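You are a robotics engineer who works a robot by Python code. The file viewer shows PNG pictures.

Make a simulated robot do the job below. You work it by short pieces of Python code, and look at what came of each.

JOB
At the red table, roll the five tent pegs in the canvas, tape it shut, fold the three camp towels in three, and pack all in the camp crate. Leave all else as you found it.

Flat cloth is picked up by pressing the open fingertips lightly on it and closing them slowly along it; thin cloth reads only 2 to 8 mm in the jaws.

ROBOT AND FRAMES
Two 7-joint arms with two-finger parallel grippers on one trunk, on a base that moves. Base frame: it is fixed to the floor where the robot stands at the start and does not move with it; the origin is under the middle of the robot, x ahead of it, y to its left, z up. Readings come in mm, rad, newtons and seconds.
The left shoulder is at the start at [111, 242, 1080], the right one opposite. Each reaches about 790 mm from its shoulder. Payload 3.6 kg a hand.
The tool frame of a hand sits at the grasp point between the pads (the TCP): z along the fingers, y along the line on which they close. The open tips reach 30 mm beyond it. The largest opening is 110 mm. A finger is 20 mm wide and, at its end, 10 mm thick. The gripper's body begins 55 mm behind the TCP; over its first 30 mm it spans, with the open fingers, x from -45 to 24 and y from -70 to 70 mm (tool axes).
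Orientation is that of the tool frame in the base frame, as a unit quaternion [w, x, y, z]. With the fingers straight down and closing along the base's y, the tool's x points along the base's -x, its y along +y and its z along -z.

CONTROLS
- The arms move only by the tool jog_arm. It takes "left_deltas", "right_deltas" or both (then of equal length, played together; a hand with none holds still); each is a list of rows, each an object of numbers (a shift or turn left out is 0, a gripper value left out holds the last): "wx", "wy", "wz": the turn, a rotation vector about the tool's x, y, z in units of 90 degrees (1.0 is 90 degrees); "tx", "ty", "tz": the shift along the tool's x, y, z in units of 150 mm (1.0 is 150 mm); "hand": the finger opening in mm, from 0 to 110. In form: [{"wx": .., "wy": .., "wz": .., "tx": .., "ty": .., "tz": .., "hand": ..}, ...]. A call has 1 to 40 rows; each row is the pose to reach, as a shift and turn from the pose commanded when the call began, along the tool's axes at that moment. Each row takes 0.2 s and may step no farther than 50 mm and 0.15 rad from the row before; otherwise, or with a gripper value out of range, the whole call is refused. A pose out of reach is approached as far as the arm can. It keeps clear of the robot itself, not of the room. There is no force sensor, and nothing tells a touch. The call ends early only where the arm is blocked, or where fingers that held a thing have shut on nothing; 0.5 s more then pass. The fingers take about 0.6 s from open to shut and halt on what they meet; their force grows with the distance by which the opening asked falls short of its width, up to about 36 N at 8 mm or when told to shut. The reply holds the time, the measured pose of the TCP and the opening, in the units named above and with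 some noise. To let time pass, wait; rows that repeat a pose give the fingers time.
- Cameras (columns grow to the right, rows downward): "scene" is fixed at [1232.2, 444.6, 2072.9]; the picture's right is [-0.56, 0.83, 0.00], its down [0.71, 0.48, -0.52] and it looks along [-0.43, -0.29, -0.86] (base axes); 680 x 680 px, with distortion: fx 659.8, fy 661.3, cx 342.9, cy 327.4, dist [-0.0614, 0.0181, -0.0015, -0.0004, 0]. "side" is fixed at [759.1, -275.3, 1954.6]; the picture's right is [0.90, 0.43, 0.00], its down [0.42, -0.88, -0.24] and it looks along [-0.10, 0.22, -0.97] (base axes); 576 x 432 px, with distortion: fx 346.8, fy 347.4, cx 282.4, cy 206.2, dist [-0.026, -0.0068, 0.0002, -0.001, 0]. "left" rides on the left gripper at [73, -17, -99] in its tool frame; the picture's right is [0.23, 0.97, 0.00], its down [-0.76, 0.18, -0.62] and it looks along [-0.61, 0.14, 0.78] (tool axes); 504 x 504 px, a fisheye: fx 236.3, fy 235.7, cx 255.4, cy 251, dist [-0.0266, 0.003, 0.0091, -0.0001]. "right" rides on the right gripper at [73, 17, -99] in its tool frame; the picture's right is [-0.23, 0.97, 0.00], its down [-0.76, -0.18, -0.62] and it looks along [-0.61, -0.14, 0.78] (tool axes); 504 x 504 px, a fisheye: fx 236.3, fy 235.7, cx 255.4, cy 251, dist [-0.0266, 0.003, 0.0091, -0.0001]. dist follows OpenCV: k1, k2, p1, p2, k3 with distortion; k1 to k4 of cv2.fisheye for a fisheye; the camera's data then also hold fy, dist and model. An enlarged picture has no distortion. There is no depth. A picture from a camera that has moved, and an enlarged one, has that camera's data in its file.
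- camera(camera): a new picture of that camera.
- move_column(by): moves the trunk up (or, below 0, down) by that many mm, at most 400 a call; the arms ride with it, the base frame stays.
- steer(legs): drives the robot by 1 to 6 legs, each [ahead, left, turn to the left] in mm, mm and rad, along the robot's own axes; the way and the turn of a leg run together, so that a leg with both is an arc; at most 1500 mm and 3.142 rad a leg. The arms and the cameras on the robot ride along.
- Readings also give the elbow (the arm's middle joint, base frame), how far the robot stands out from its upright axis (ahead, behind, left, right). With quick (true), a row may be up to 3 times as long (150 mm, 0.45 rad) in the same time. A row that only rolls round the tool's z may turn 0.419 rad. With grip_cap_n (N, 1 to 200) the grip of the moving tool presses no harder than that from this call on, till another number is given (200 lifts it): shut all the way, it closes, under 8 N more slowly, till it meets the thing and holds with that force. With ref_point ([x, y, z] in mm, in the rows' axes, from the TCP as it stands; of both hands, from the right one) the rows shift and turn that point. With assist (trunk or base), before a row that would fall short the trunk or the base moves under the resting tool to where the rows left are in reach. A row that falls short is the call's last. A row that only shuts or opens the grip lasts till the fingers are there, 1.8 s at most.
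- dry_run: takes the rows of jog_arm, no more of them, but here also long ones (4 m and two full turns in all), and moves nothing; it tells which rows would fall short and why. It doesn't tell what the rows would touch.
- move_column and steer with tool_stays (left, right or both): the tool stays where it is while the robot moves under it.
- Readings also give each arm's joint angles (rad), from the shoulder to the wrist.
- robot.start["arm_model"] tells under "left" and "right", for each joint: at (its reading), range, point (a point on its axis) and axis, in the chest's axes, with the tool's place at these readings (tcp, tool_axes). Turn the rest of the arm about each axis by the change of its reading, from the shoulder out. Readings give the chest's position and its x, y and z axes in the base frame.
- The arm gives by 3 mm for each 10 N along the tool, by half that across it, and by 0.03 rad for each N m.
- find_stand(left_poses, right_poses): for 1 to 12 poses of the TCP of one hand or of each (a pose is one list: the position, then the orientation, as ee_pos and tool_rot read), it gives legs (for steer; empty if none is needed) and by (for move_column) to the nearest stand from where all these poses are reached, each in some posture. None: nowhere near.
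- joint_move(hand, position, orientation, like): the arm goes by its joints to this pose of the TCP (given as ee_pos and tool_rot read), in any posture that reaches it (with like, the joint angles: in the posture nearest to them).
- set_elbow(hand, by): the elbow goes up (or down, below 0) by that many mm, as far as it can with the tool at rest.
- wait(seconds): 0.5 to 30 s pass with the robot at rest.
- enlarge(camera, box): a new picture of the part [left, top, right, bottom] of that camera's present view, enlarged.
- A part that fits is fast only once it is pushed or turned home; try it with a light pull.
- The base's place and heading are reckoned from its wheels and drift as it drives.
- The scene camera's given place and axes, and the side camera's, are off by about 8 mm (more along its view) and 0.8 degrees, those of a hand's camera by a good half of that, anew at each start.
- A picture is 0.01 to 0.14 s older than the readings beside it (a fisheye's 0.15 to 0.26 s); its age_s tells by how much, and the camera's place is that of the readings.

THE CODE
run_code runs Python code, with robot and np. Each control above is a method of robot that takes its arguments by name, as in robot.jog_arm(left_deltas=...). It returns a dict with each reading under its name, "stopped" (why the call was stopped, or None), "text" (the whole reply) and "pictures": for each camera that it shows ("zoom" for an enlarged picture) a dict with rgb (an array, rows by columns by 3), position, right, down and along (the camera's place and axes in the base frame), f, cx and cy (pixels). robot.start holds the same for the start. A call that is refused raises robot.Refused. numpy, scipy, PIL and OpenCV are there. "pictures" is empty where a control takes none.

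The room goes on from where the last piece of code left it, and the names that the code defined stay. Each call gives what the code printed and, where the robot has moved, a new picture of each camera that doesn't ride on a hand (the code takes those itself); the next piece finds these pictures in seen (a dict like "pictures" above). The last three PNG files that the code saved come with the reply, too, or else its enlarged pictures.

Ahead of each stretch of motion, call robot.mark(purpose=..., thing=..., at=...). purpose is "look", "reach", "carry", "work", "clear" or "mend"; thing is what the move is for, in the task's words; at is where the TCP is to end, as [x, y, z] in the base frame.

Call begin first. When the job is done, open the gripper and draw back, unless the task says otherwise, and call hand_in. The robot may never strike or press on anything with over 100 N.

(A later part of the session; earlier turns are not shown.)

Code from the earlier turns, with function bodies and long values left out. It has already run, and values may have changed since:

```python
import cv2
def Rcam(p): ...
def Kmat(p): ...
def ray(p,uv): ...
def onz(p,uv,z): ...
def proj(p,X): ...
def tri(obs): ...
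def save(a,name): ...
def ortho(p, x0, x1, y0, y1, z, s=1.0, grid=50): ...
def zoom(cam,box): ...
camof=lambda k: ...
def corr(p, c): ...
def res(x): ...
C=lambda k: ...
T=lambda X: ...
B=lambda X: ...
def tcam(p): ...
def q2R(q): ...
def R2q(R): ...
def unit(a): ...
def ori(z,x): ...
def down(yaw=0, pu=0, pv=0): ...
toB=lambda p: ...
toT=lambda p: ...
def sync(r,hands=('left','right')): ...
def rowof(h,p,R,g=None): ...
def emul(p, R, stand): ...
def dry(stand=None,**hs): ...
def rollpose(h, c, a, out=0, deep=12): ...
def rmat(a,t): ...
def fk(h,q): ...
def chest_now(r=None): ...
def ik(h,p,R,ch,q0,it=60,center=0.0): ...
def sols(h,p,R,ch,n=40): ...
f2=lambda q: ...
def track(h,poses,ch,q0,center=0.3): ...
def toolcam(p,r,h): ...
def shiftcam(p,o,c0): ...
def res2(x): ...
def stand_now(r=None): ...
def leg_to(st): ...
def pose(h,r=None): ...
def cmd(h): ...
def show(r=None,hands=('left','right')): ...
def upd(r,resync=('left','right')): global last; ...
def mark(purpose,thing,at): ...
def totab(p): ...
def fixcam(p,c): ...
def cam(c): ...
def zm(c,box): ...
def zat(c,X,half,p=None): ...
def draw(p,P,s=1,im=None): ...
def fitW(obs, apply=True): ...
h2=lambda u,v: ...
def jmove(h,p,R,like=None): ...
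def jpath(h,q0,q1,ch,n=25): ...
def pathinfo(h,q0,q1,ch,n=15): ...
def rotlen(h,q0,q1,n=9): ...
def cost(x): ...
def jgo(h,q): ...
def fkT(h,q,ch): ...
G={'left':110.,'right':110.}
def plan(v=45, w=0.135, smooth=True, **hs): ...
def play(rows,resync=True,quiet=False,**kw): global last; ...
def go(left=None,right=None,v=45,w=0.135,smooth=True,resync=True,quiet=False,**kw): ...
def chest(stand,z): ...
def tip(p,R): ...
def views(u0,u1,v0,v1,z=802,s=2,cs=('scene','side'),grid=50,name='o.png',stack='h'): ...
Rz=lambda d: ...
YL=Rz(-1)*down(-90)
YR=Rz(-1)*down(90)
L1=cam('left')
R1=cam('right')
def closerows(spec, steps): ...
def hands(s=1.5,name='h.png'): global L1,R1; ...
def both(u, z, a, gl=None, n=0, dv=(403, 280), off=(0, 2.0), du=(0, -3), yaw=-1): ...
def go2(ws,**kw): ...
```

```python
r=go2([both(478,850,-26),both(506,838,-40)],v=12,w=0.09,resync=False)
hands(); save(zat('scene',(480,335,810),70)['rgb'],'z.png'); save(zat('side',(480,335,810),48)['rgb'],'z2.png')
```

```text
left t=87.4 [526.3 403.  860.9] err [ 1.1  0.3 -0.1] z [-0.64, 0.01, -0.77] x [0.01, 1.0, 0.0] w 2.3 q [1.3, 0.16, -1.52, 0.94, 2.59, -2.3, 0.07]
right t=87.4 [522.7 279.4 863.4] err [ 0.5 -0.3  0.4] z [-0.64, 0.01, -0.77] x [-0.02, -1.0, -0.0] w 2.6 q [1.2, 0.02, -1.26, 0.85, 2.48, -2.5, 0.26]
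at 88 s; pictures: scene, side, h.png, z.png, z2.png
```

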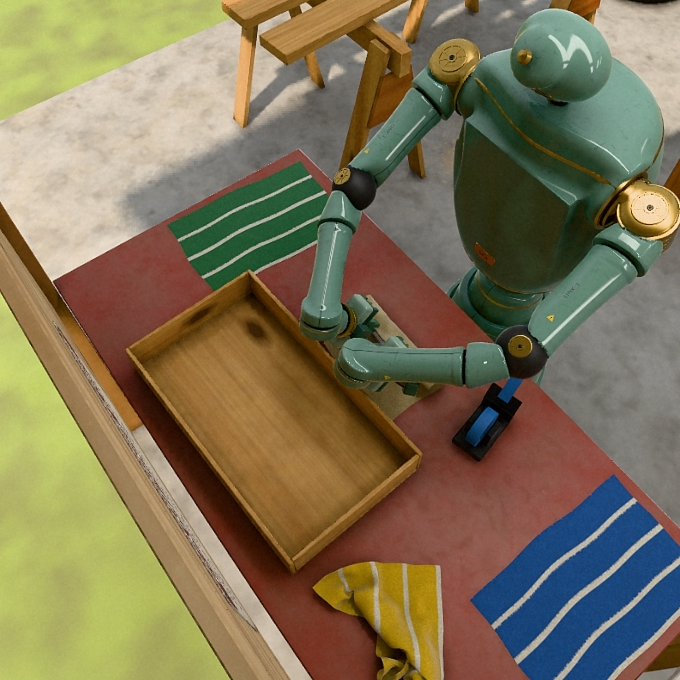

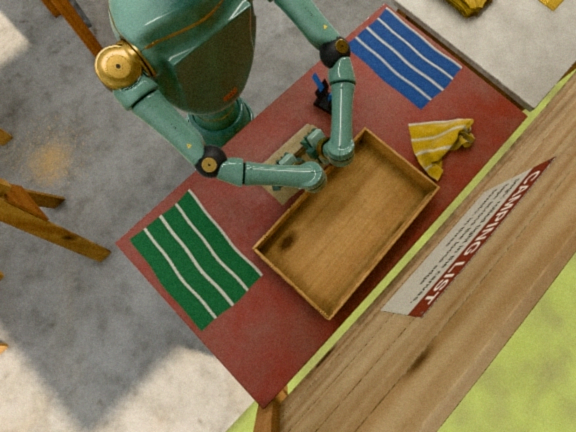

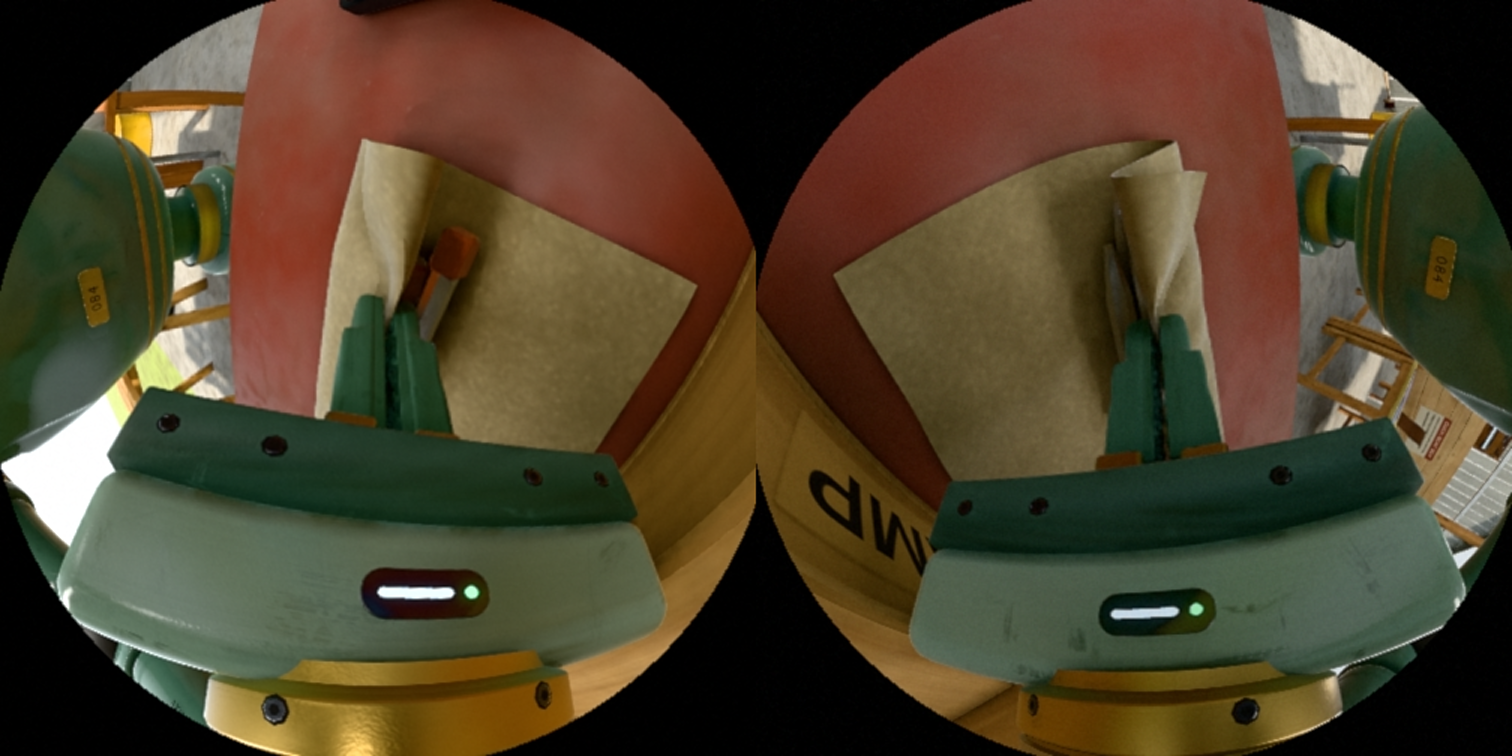

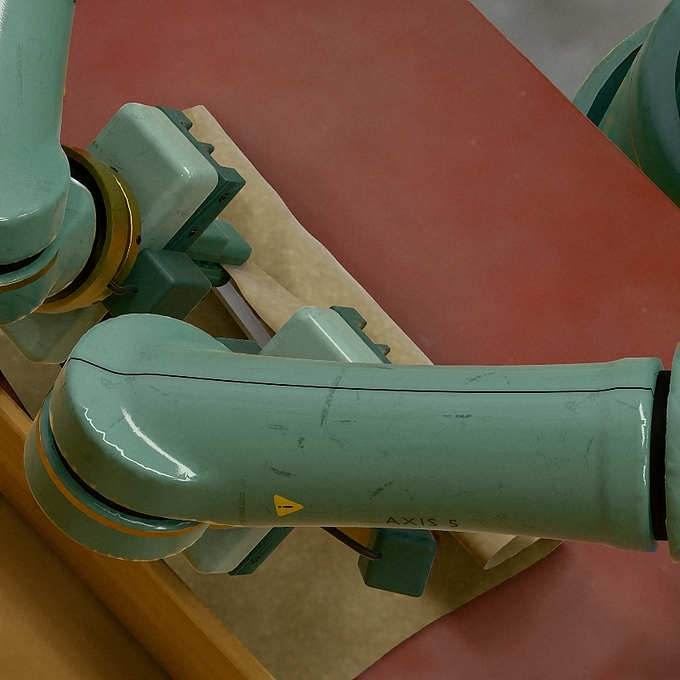

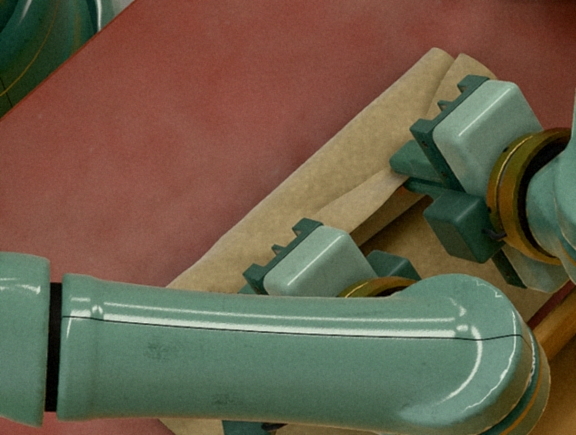

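```python
zl=zm('left',[190,60,370,240]); zr=zm('right',[170,60,350,240])
save(np.hstack([zl['rgb'],zr['rgb']]),'h.png')
save(np.hstack([ortho(L1,420,640,340,500,812,3,20),ortho(R1,420,640,180,340,812,3,20)]),'o.png')
print(L1['position'],R1['position'])
```

```text
[578.9 472.9 948.9] [575.6 198.2 947.4]
at 88 s; pictures: h.png, o.png
```

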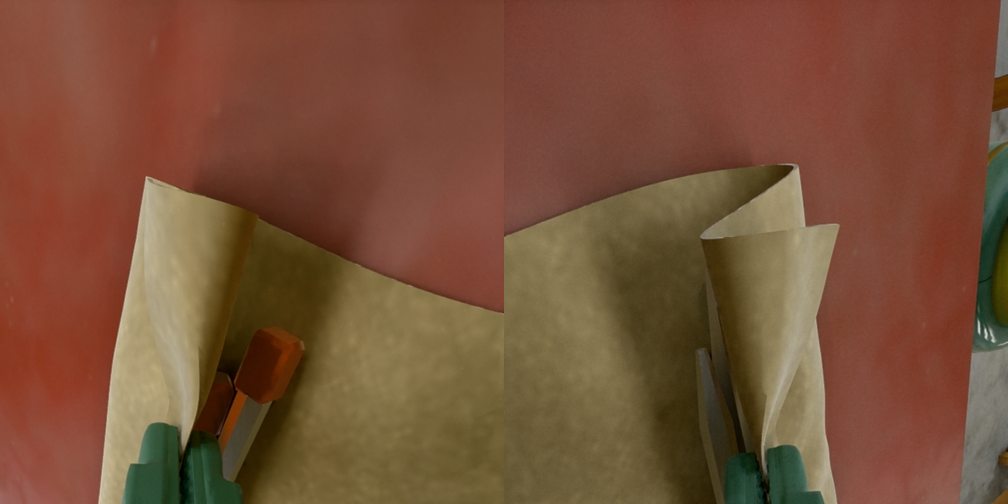

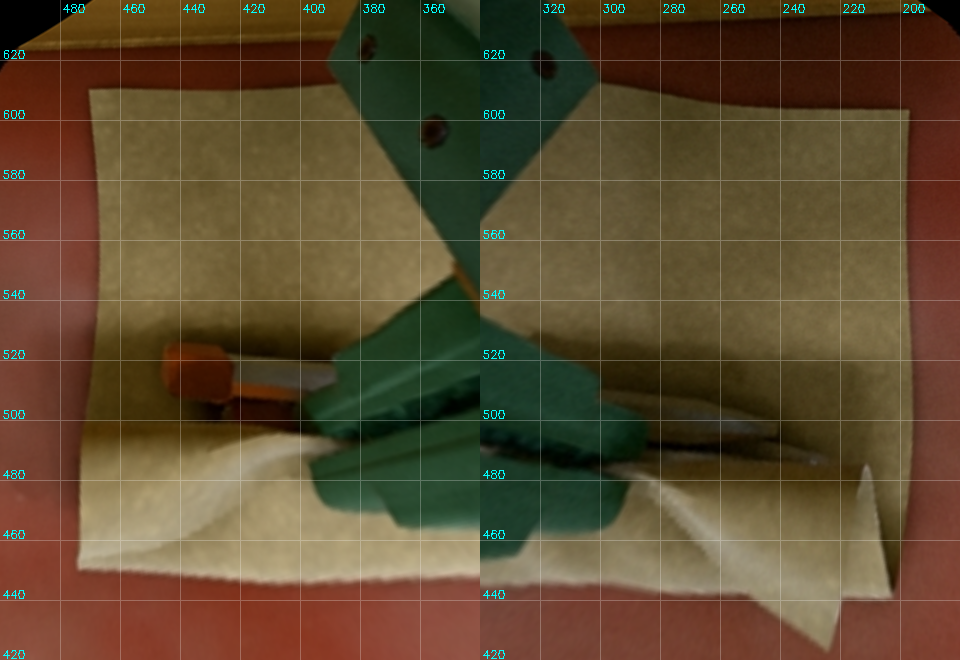

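```python
def tipof(h):
    p,R=cmd(h); return p+R.apply([0,0,30])
def both2(u,z,a,g,side=0,n=0,**kw):
    # (u,z): where the tip edge of one pad is (side +1 far pad, -1 near pad, 0 the middle)
    c,s=np.cos(np.radians(a)),np.sin(np.radians(a))
    return both(u-side*g/2*c,z-side*g/2*s,a,g,n,**kw)
r=go2([both(510,832,-34,0,2),both2(512,830,-34,12,1,1),both2(512,830,-34,42,1,3)],smooth=False,resync=True)
hands(); save(zat('side',(480,335,810),48)['rgb'],'z2.png')
```

```text
left t=89.3 [512.3 403.3 867.3] err [0.9 0.6 0.7] z [-0.56, 0.01, -0.83] x [0.02, 1.0, -0.0] w 41.6 q [1.29, 0.27, -1.5, 1.2, 2.46, -2.17, 0.13]
right t=89.3 [508.5 279.3 868.5] err [ 0.2 -0.4 -0.1] z [-0.55, 0.01, -0.83] x [-0.01, -1.0, -0.0] w 42.6 q [1.16, 0.13, -1.26, 1.12, 2.39, -2.4, 0.33]
at 89 s; pictures: scene, side, h.png, z2.png
```

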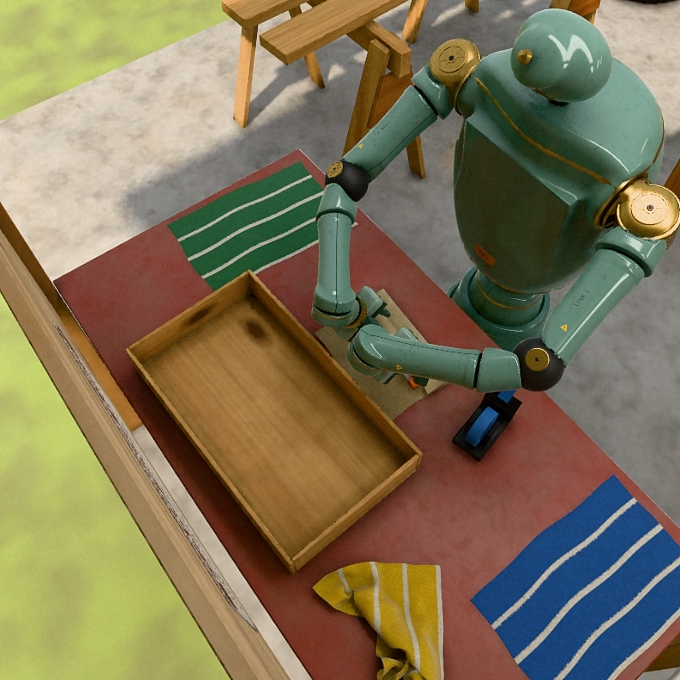

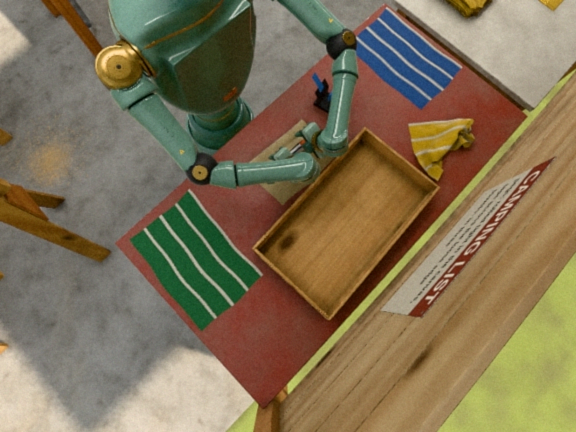

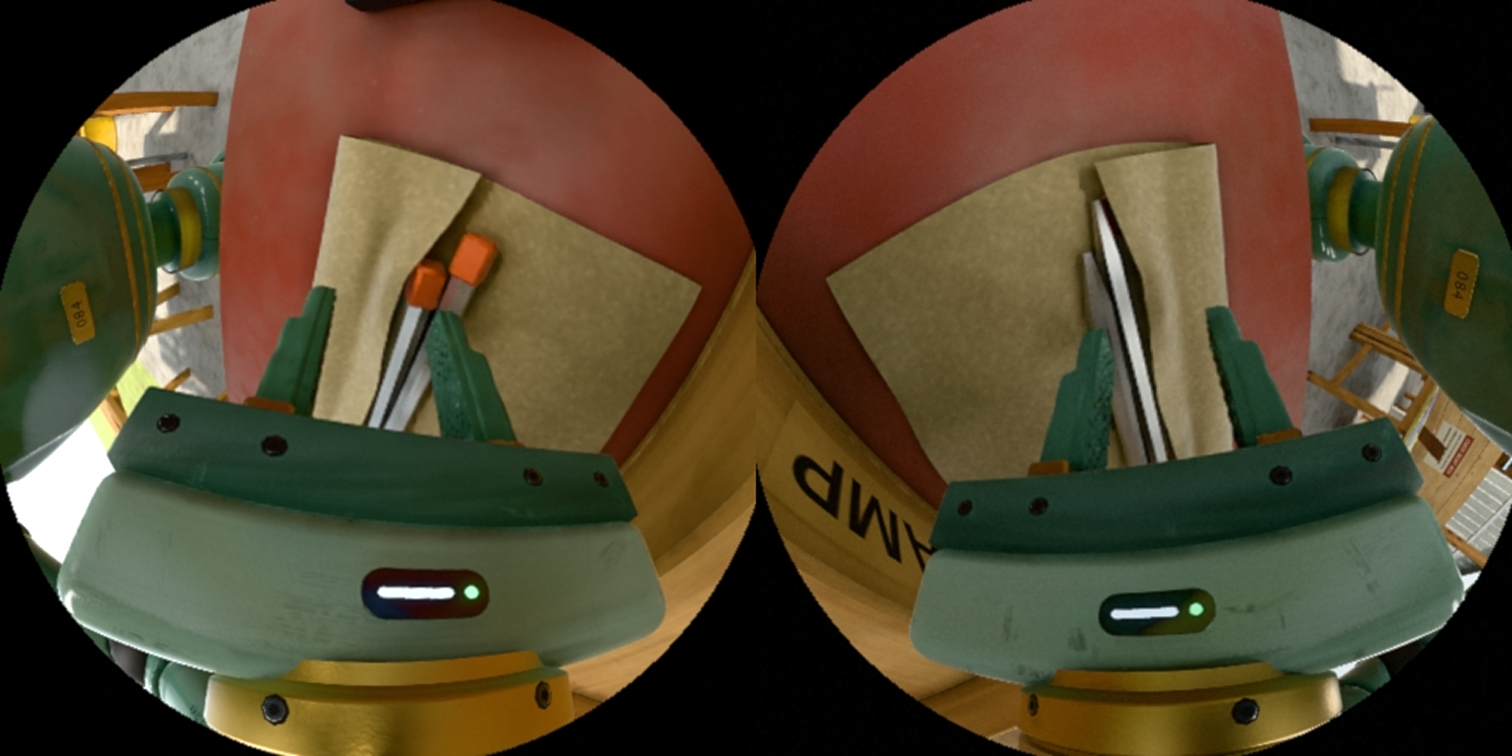

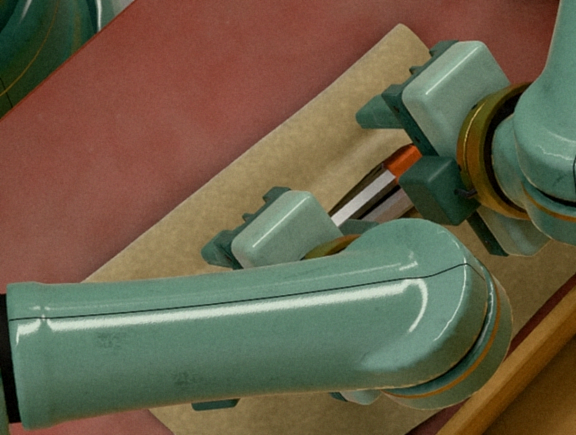

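```python
zl=zm('left',[180,60,380,260]); zr=zm('right',[160,60,360,260])
save(np.hstack([zl['rgb'],zr['rgb']]),'h.png')
save(np.hstack([ortho(L1,400,640,340,500,815,3,20),ortho(R1,400,640,180,340,815,3,20)]),'o.png')
views(400,640,180,500,z=815,s=2.4,grid=20,name='o2.png')
print(L1['position'],R1['position'])
```

```text
[555.3 473.8 959.8] [552.8 198.4 957.7]
at 89 s; pictures: h.png, o.png, o2.png
```

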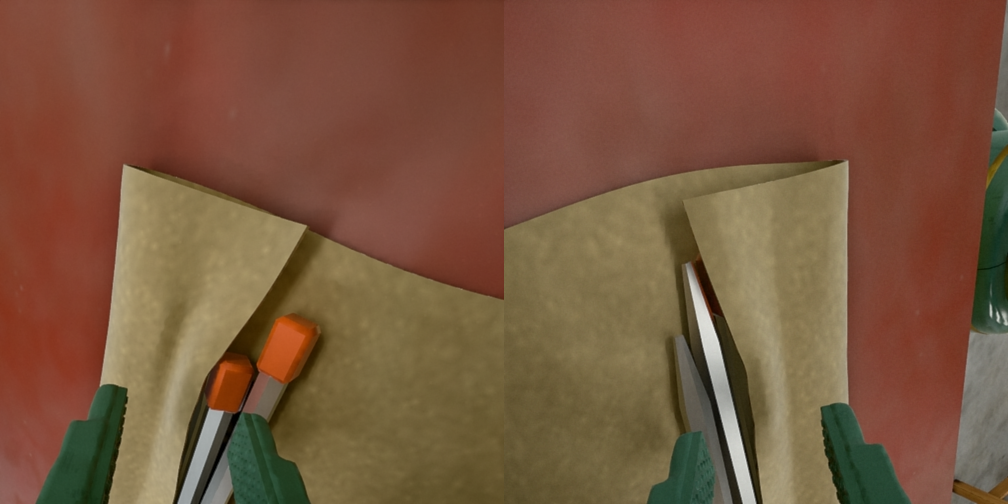

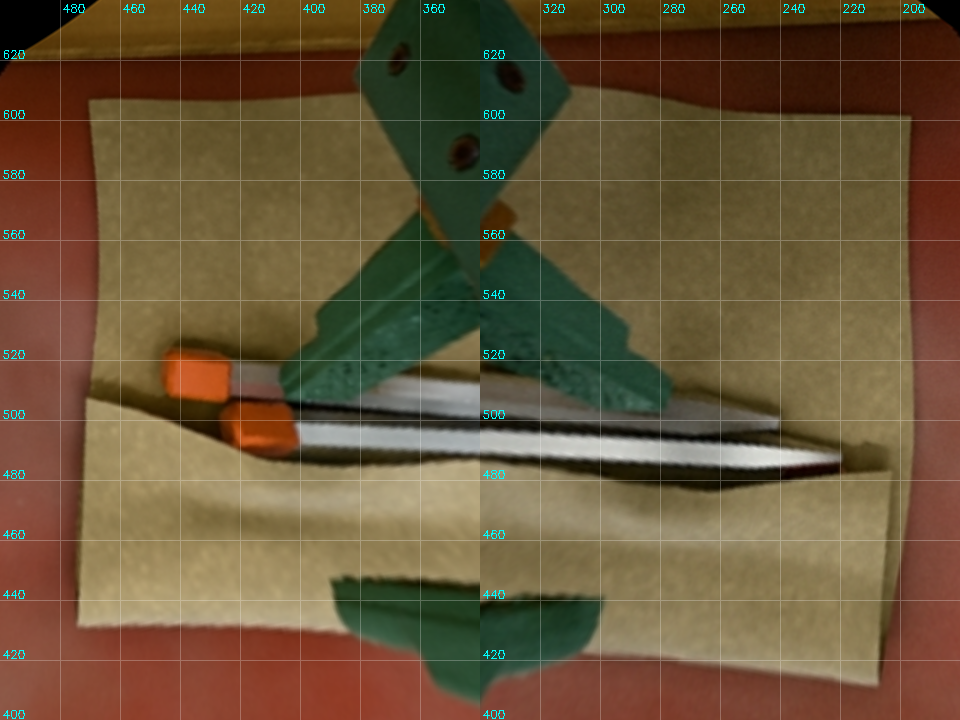

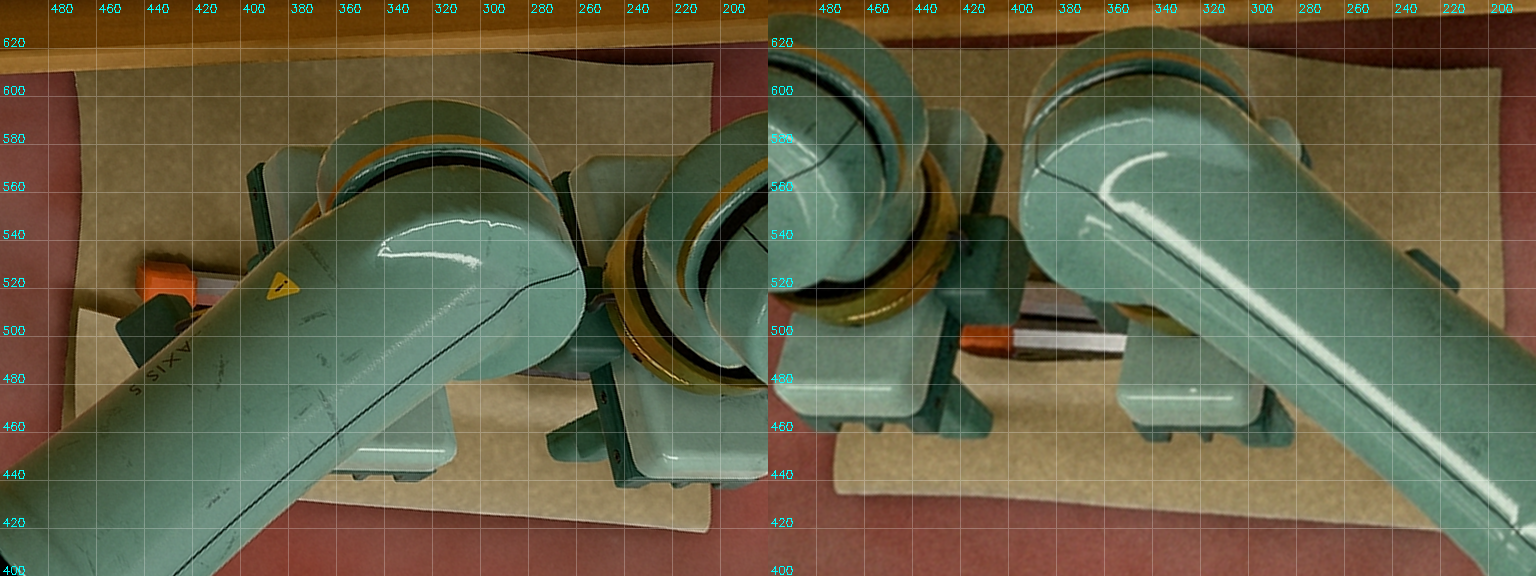

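```python
L0,R0=L1,R1; zl0,zr0=zl,zr
mark('mend','canvas',(475,280,858))
r=go2([both(496,853,-28,40,1),both(476,852,0,30)],v=25)
hands()
zl=zm('left',[170,70,370,270]); zr=zm('right',[150,70,350,270])
save(np.hstack([zl['rgb'],zr['rgb']]),'z.png')
save(np.hstack([ortho(L1,400,560,340,500,815,3,20),ortho(R1,400,560,180,340,815,3,20)]),'o.png')
print(L1['position'],R1['position'])
```

```text
left t=90.9 [475.4 402.4 881.6] err [-0.6 -0.6 -0.4] z [-0.0, -0.0, -1.0] x [0.02, 1.0, -0.0] w 29.7 q [1.23, 0.5, -1.48, 1.94, 1.77, -1.94, 0.47]
right t=90.9 [473.2 280.3 884.5] err [0.2 0.3 0.5] z [-0.0, -0.01, -1.0] x [-0.02, -1.0, 0.01] w 30.4 q [1.04, 0.31, -1.26, 1.86, 1.8, -2.26, 0.63]
[460.3 474.  981.9] [459.8 201.2 984.6]
at 91 s; pictures: scene, side, h.png, z.png, o.png
```

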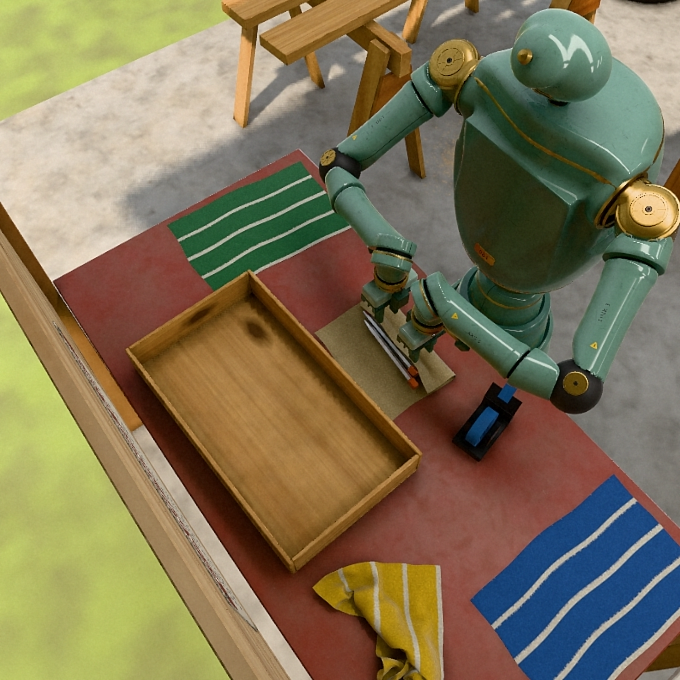

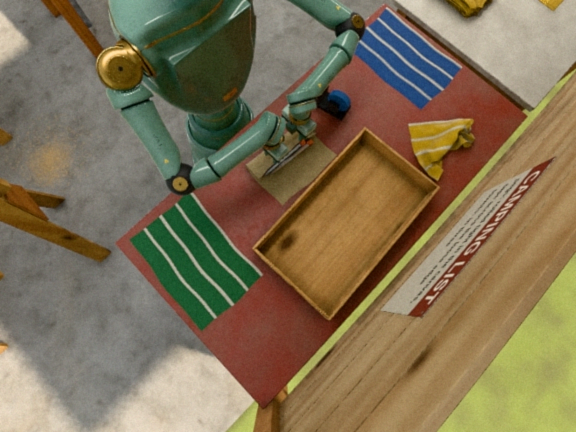

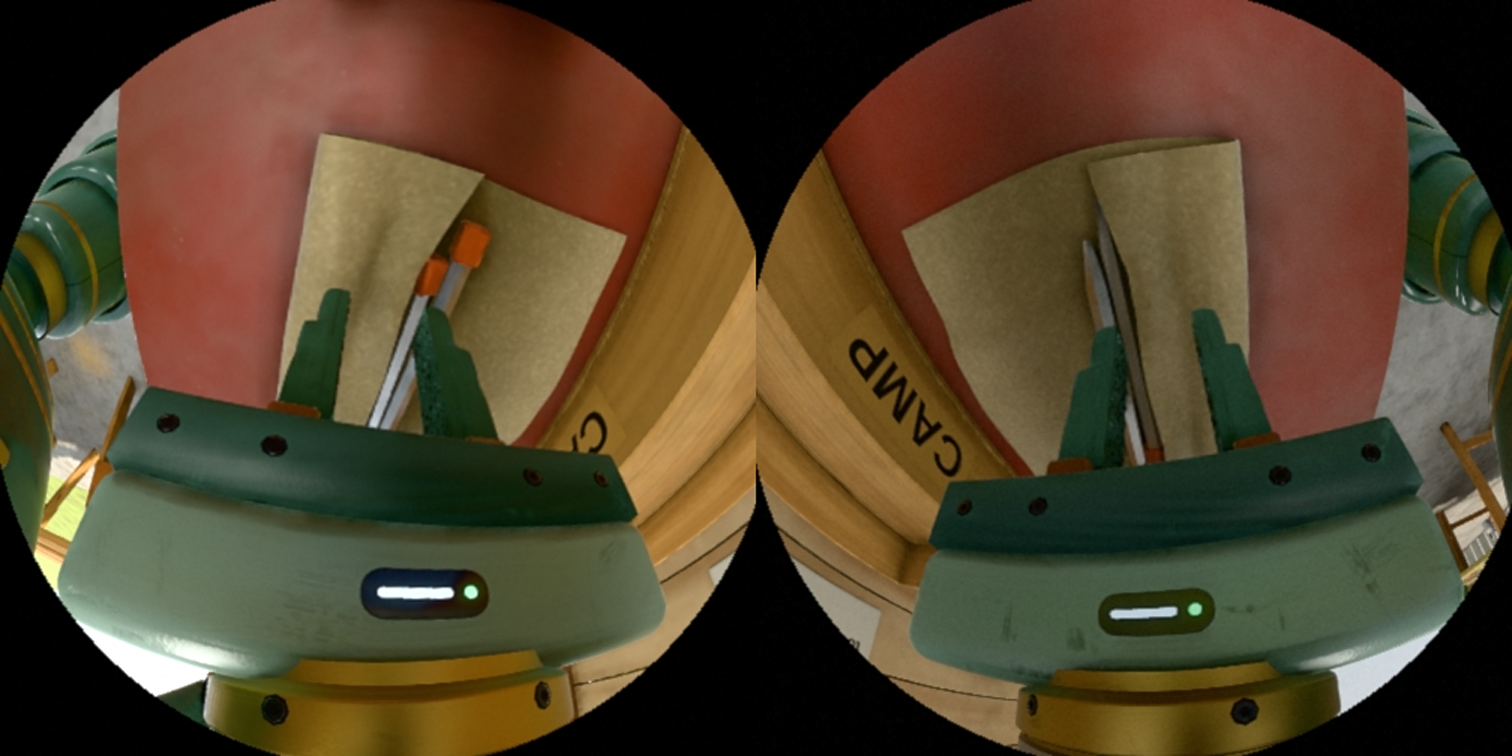

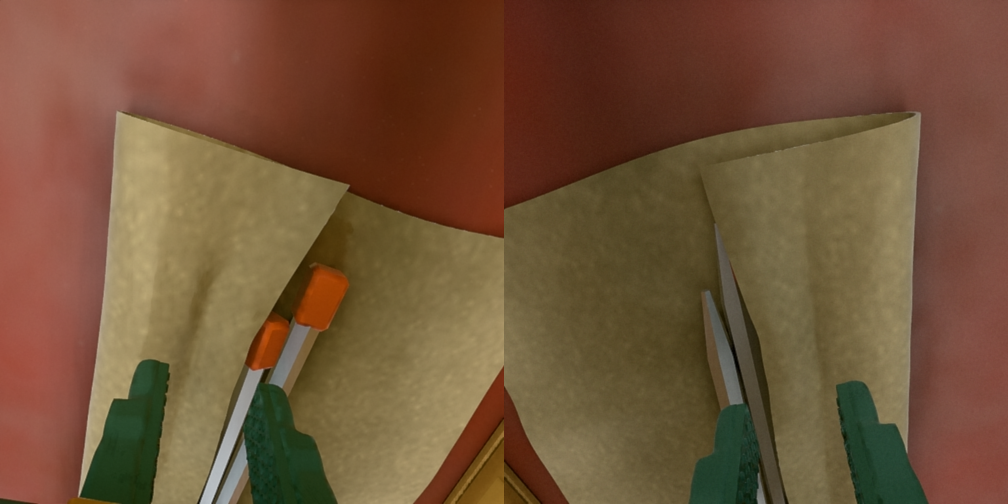

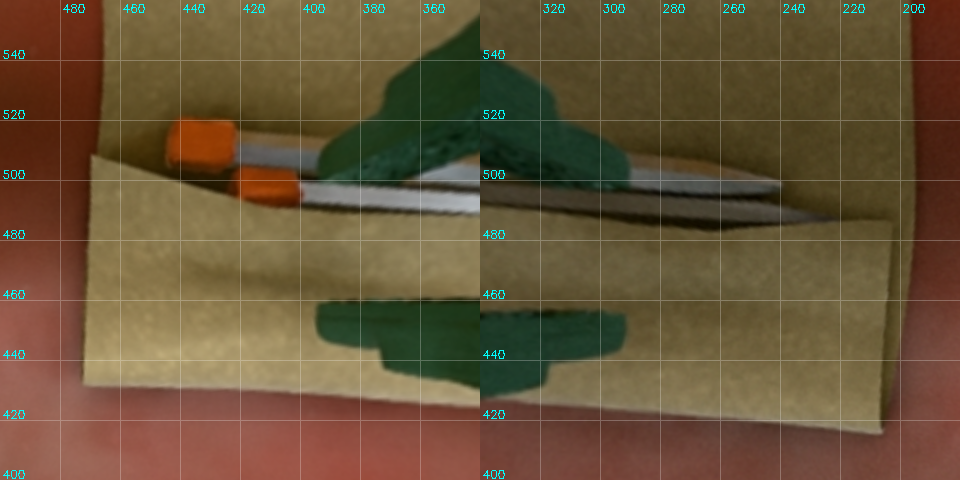

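```python
def two(L,R,a,g=None,n=0,yaw=-3):
    RL=Rz(yaw)*down(-90,a); RR=Rz(yaw)*down(90,a)
    return (tip(L,RL),RL,g,n),(tip(R,RR),RR,g,n)
r=go2([two((477,386,835),(470.5,265,837),6,26),two((477,386,818),(470.5,265,820),6,26,3)],v=15,resync=False)
hands()
zl=zm('left',[200,110,340,250]); zr=zm('right',[180,110,320,250])
save(np.hstack([zl['rgb'],zr['rgb']]),'z.png')
```

```text
left t=92.3 [473.8 386.2 847.7] err [-0.   0.  -0.1] z [0.1, 0.0, -0.99] x [0.05, 1.0, 0.01] w 25.7 q [1.14, 0.45, -1.51, 1.92, 1.54, -1.89, 0.46]
right t=92.3 [467.1 265.7 849.5] err [-0.3  0.6 -0.3] z [0.1, -0.0, -0.99] x [-0.05, -1.0, -0.0] w 25.4 q [0.9, 0.36, -1.25, 1.92, 1.53, -2.19, 0.57]
at 92 s; pictures: scene, side, h.png, z.png
```

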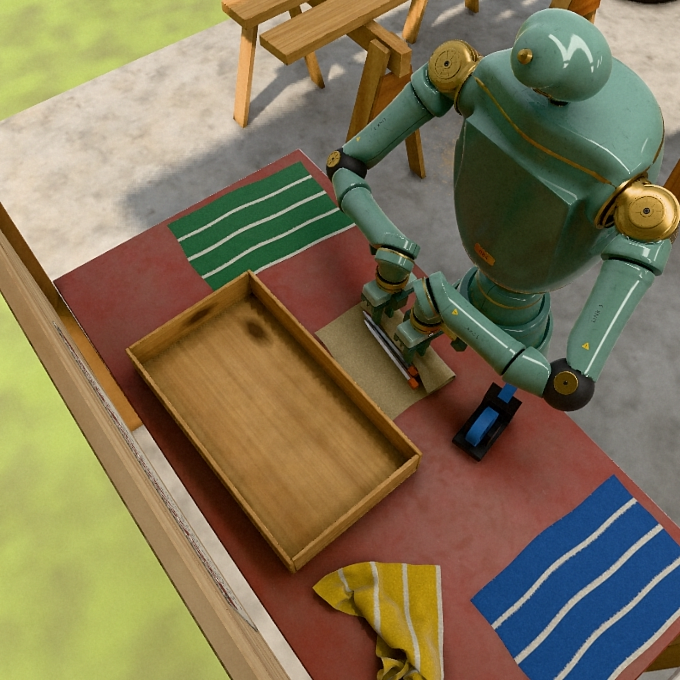

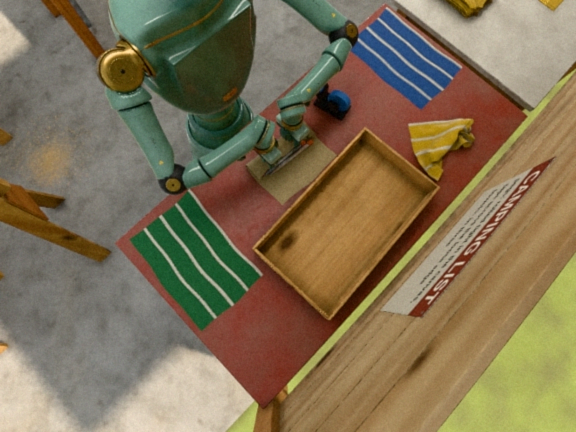

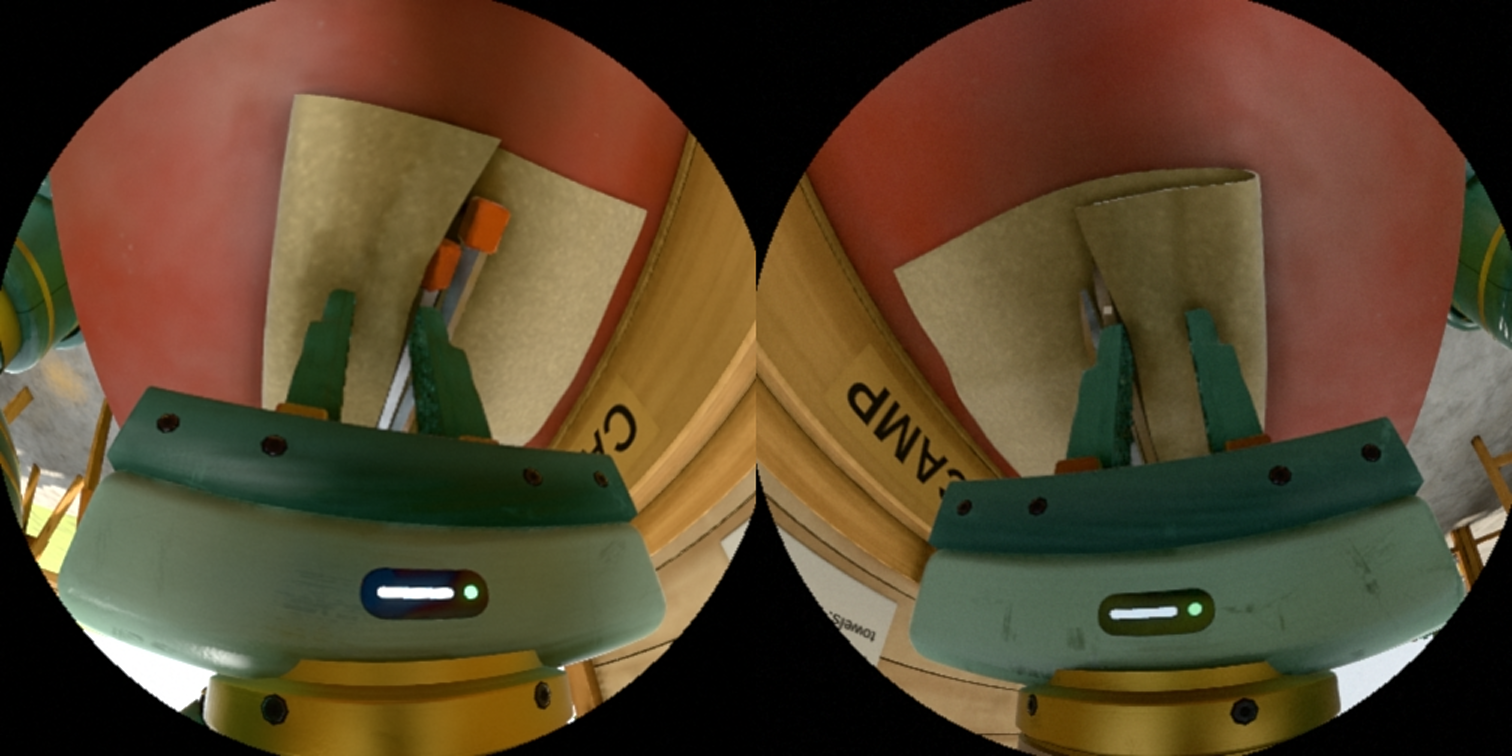

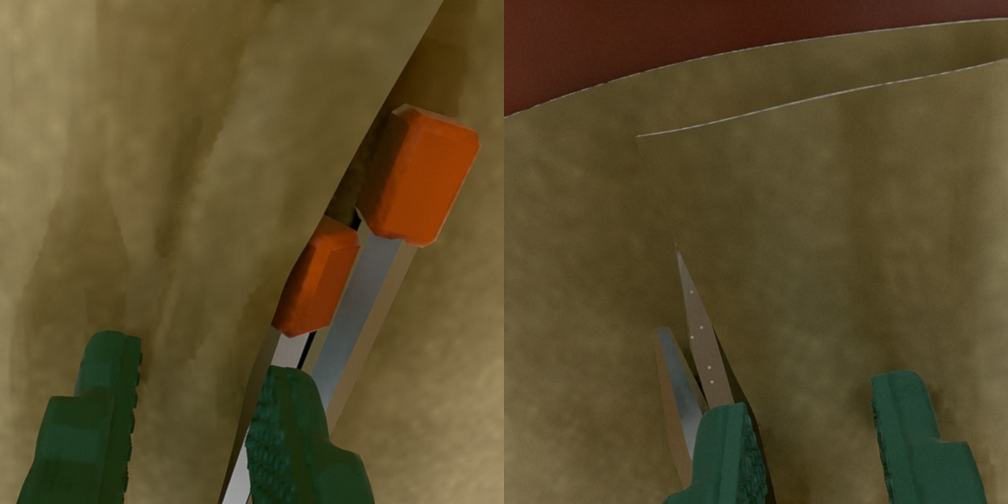

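```python
r=go2([two((477,386,815),(470.5,265,817),6,26,2)],smooth=False,resync=False)
zl=zm('left',[200,110,340,250]); zr=zm('right',[180,110,320,250])
save(np.hstack([zl['rgb'],zr['rgb']]),'z.png')
```

```text
left t=93.0 [474.8 386.3 845.8] err [0.9 0.1 1. ] z [0.1, 0.0, -0.99] x [0.05, 1.0, 0.01] w 25.7 q [1.14, 0.45, -1.51, 1.92, 1.53, -1.89, 0.45]
right t=93.0 [467.2 265.3 847.4] err [-0.1  0.1  0.6] z [0.1, 0.0, -0.99] x [-0.05, -1.0, -0.01] w 25.4 q [0.9, 0.36, -1.25, 1.91, 1.52, -2.18, 0.56]
at 93 s; pictures: scene, side, z.png
```

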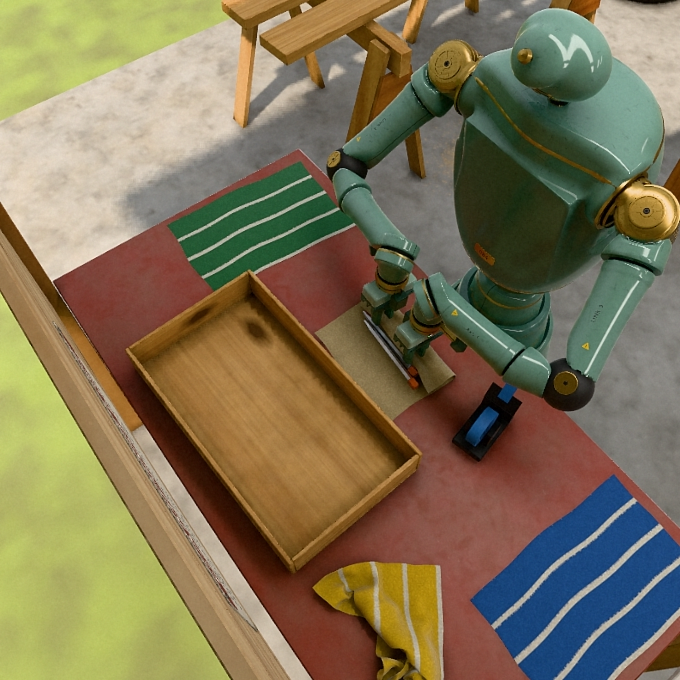

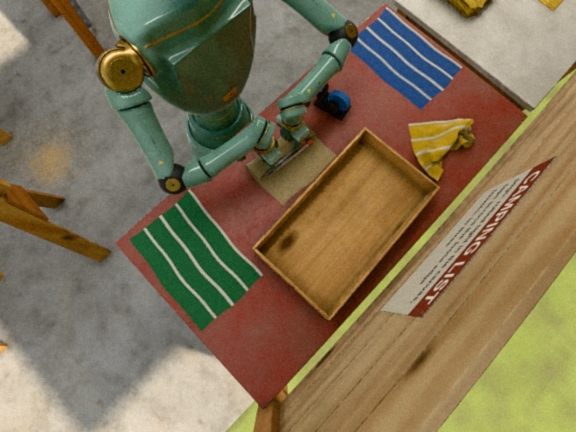

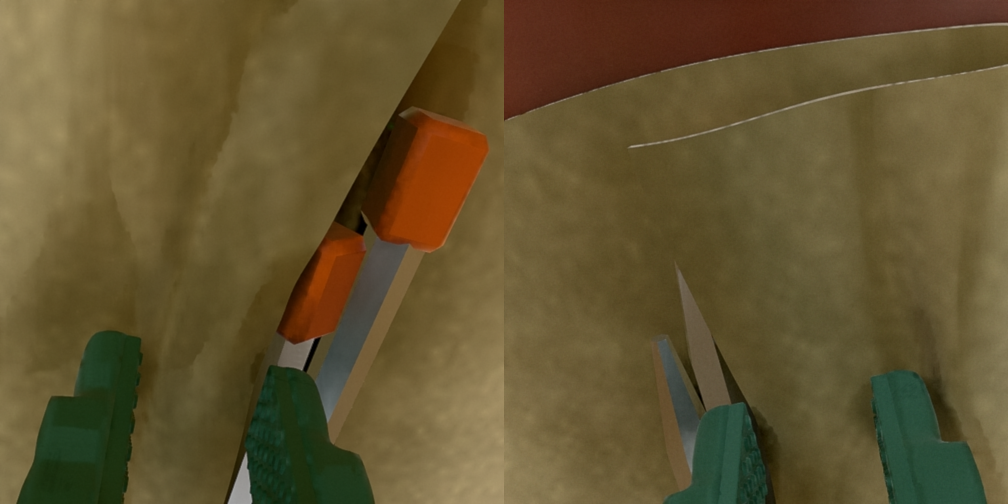

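```python
r=play(closerows({'left':((11,0,0.3),0.3),'right':((11,0,0.3),0.3)},[22,18,14,10,0,0]),resync=False)
hands()
zl=zm('left',[200,110,340,250]); zr=zm('right',[180,110,320,250])
save(np.hstack([zl['rgb'],zr['rgb']]),'z.png')
```

```text
left t=94.6 [485.4 386.1 845.4] err [ 0.5 -0.   0.6] z [0.1, -0.0, -0.99] x [0.05, 1.0, 0.0] w 0.0 q [1.14, 0.44, -1.5, 1.88, 1.53, -1.87, 0.41]
right t=94.6 [477.8 265.5 848.3] err [-0.6  0.4  1.5] z [0.1, -0.0, -1.0] x [-0.05, -1.0, -0.0] w 2.3 q [0.91, 0.36, -1.23, 1.87, 1.52, -2.17, 0.52]
at 95 s; pictures: scene, side, h.png, z.png
```

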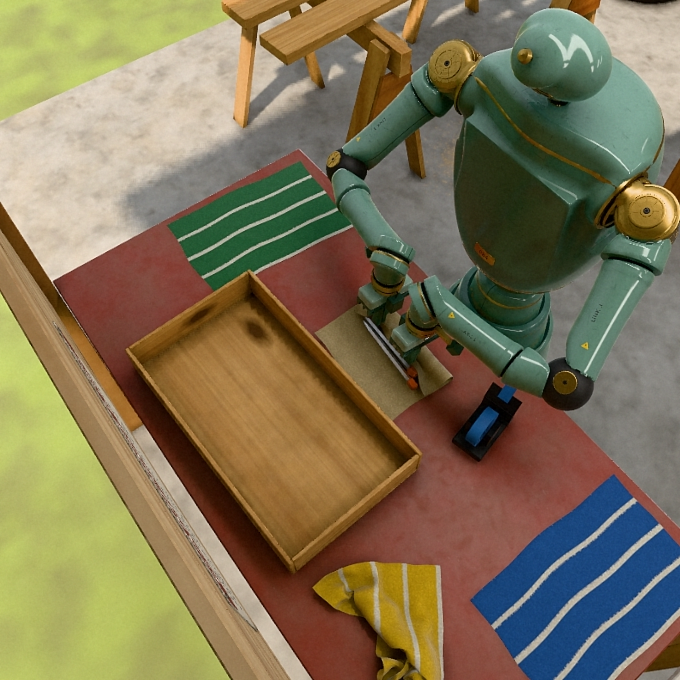

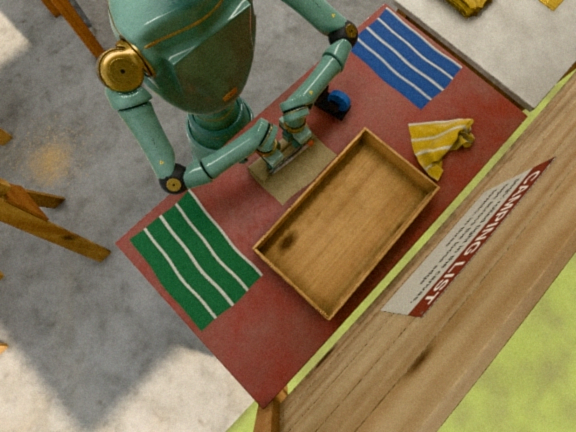

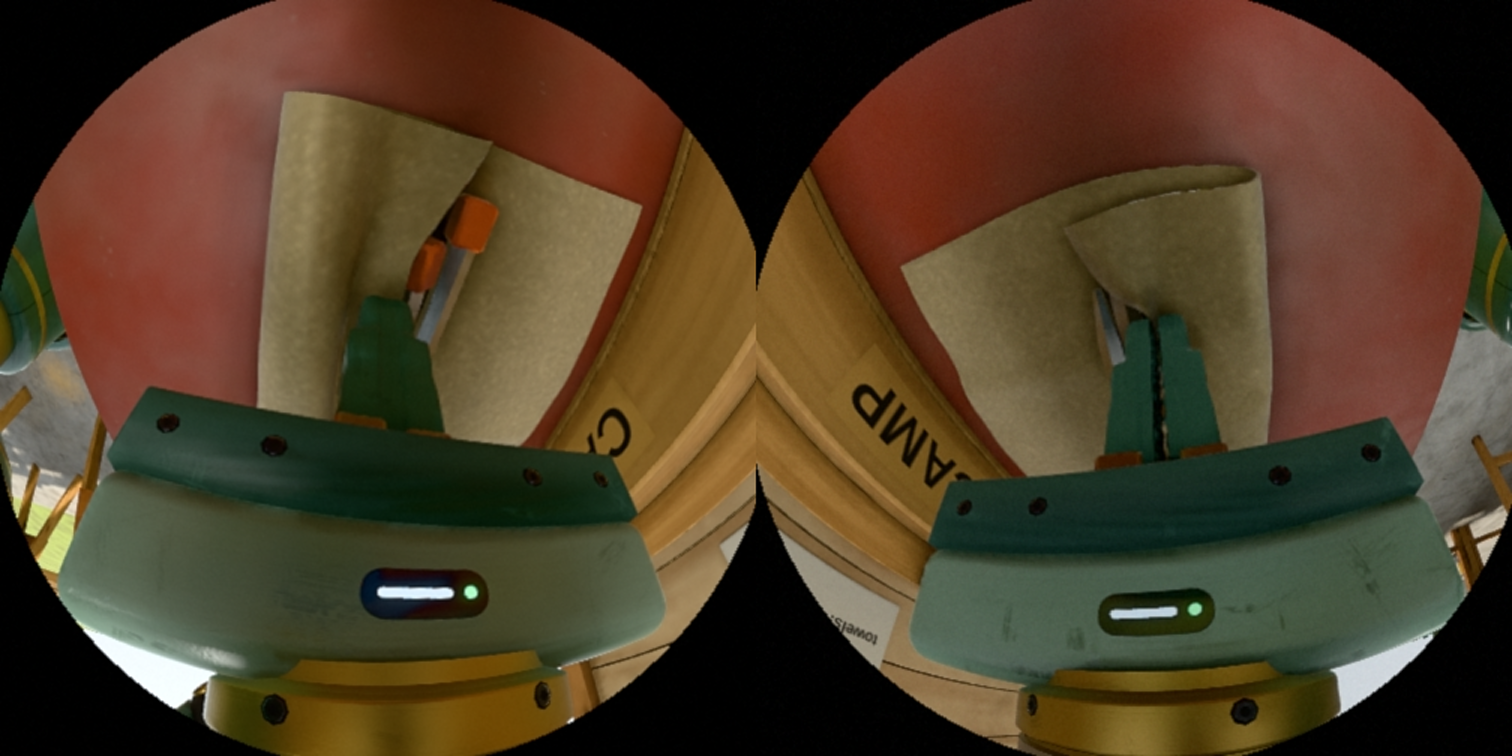

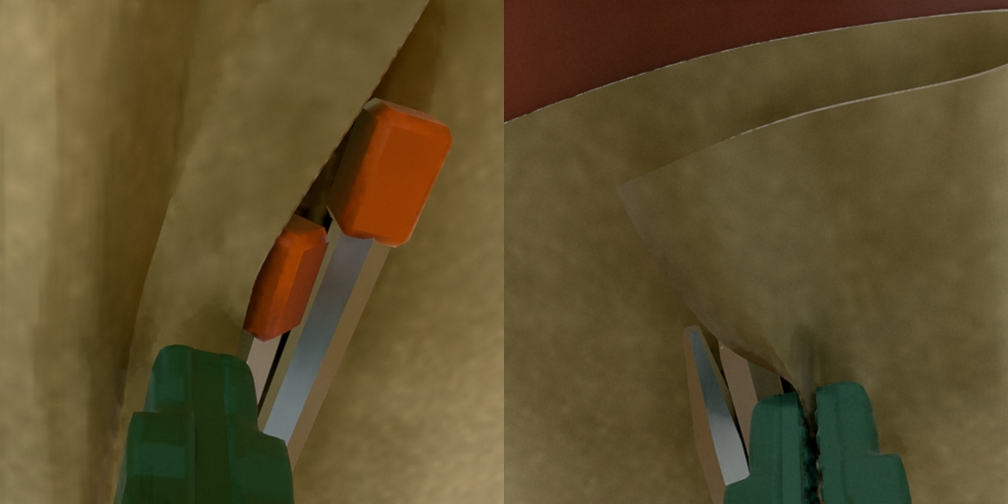

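```python
def one(h,pad,a,g,side=0,n=0,yaw=-3):
    # pad: place of the tip edge of the far (+1) or near (-1) pad, or of the middle (0)
    R=Rz(yaw)*down(-90 if h=='left' else 90,a); c,s=np.cos(np.radians(a)),np.sin(np.radians(a))
    d=Rz(yaw).apply([c,0,s]); return (tip(np.array(pad,float)-side*g/2*d,R),R,g,n)
mark('mend','canvas',(475,384,843))
r=go(left=[one('left',(489,385,826),7,0,1,1),one('left',(491,384,828),14,26,1,2),one('left',(491,384,816),14,26,1,3)],smooth=False,resync=False)
save(zm('left',[200,110,340,250])['rgb'],'z.png')
```

```text
left t=96.1 [470.9 385.  846.8] err [-0.3 -0.1  4.8] z [0.24, -0.01, -0.97] x [0.05, 1.0, 0.0] w 25.7 q [1.12, 0.46, -1.55, 2.01, 1.36, -1.89, 0.53]
at 96 s; pictures: scene, side, z.png
```

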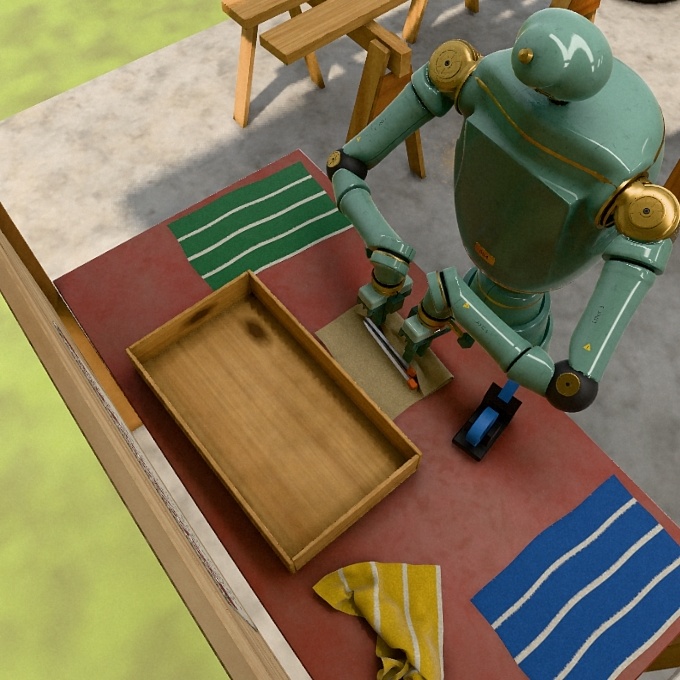

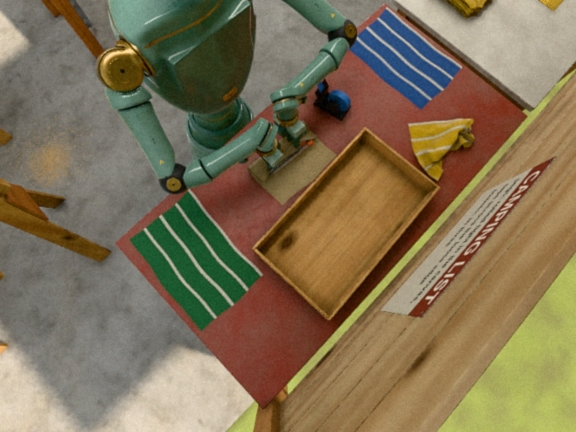

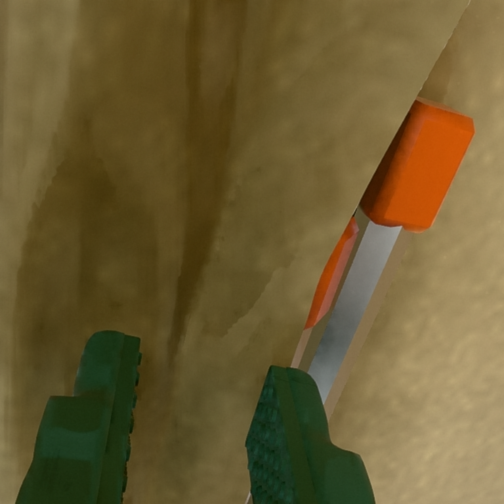

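```python
p,R=cmd('left')
rows={'left':[(p+[(26-max(g,3))*0.45,0,2.3-1.3*(26-g)/26],R,float(g)) for g in (26,22,18,14,10,0,0)]}
r=play(rows,resync=False)
hands()
save(zm('left',[200,110,340,250])['rgb'],'z.png')
```

```text
left t=97.6 [480.4 384.6 845.5] err [-1.1 -0.5  2.5] z [0.24, -0.01, -0.97] x [0.06, 1.0, 0.01] w 0.0 q [1.12, 0.46, -1.54, 1.97, 1.36, -1.87, 0.49]
at 98 s; pictures: scene, side, h.png, z.png
```

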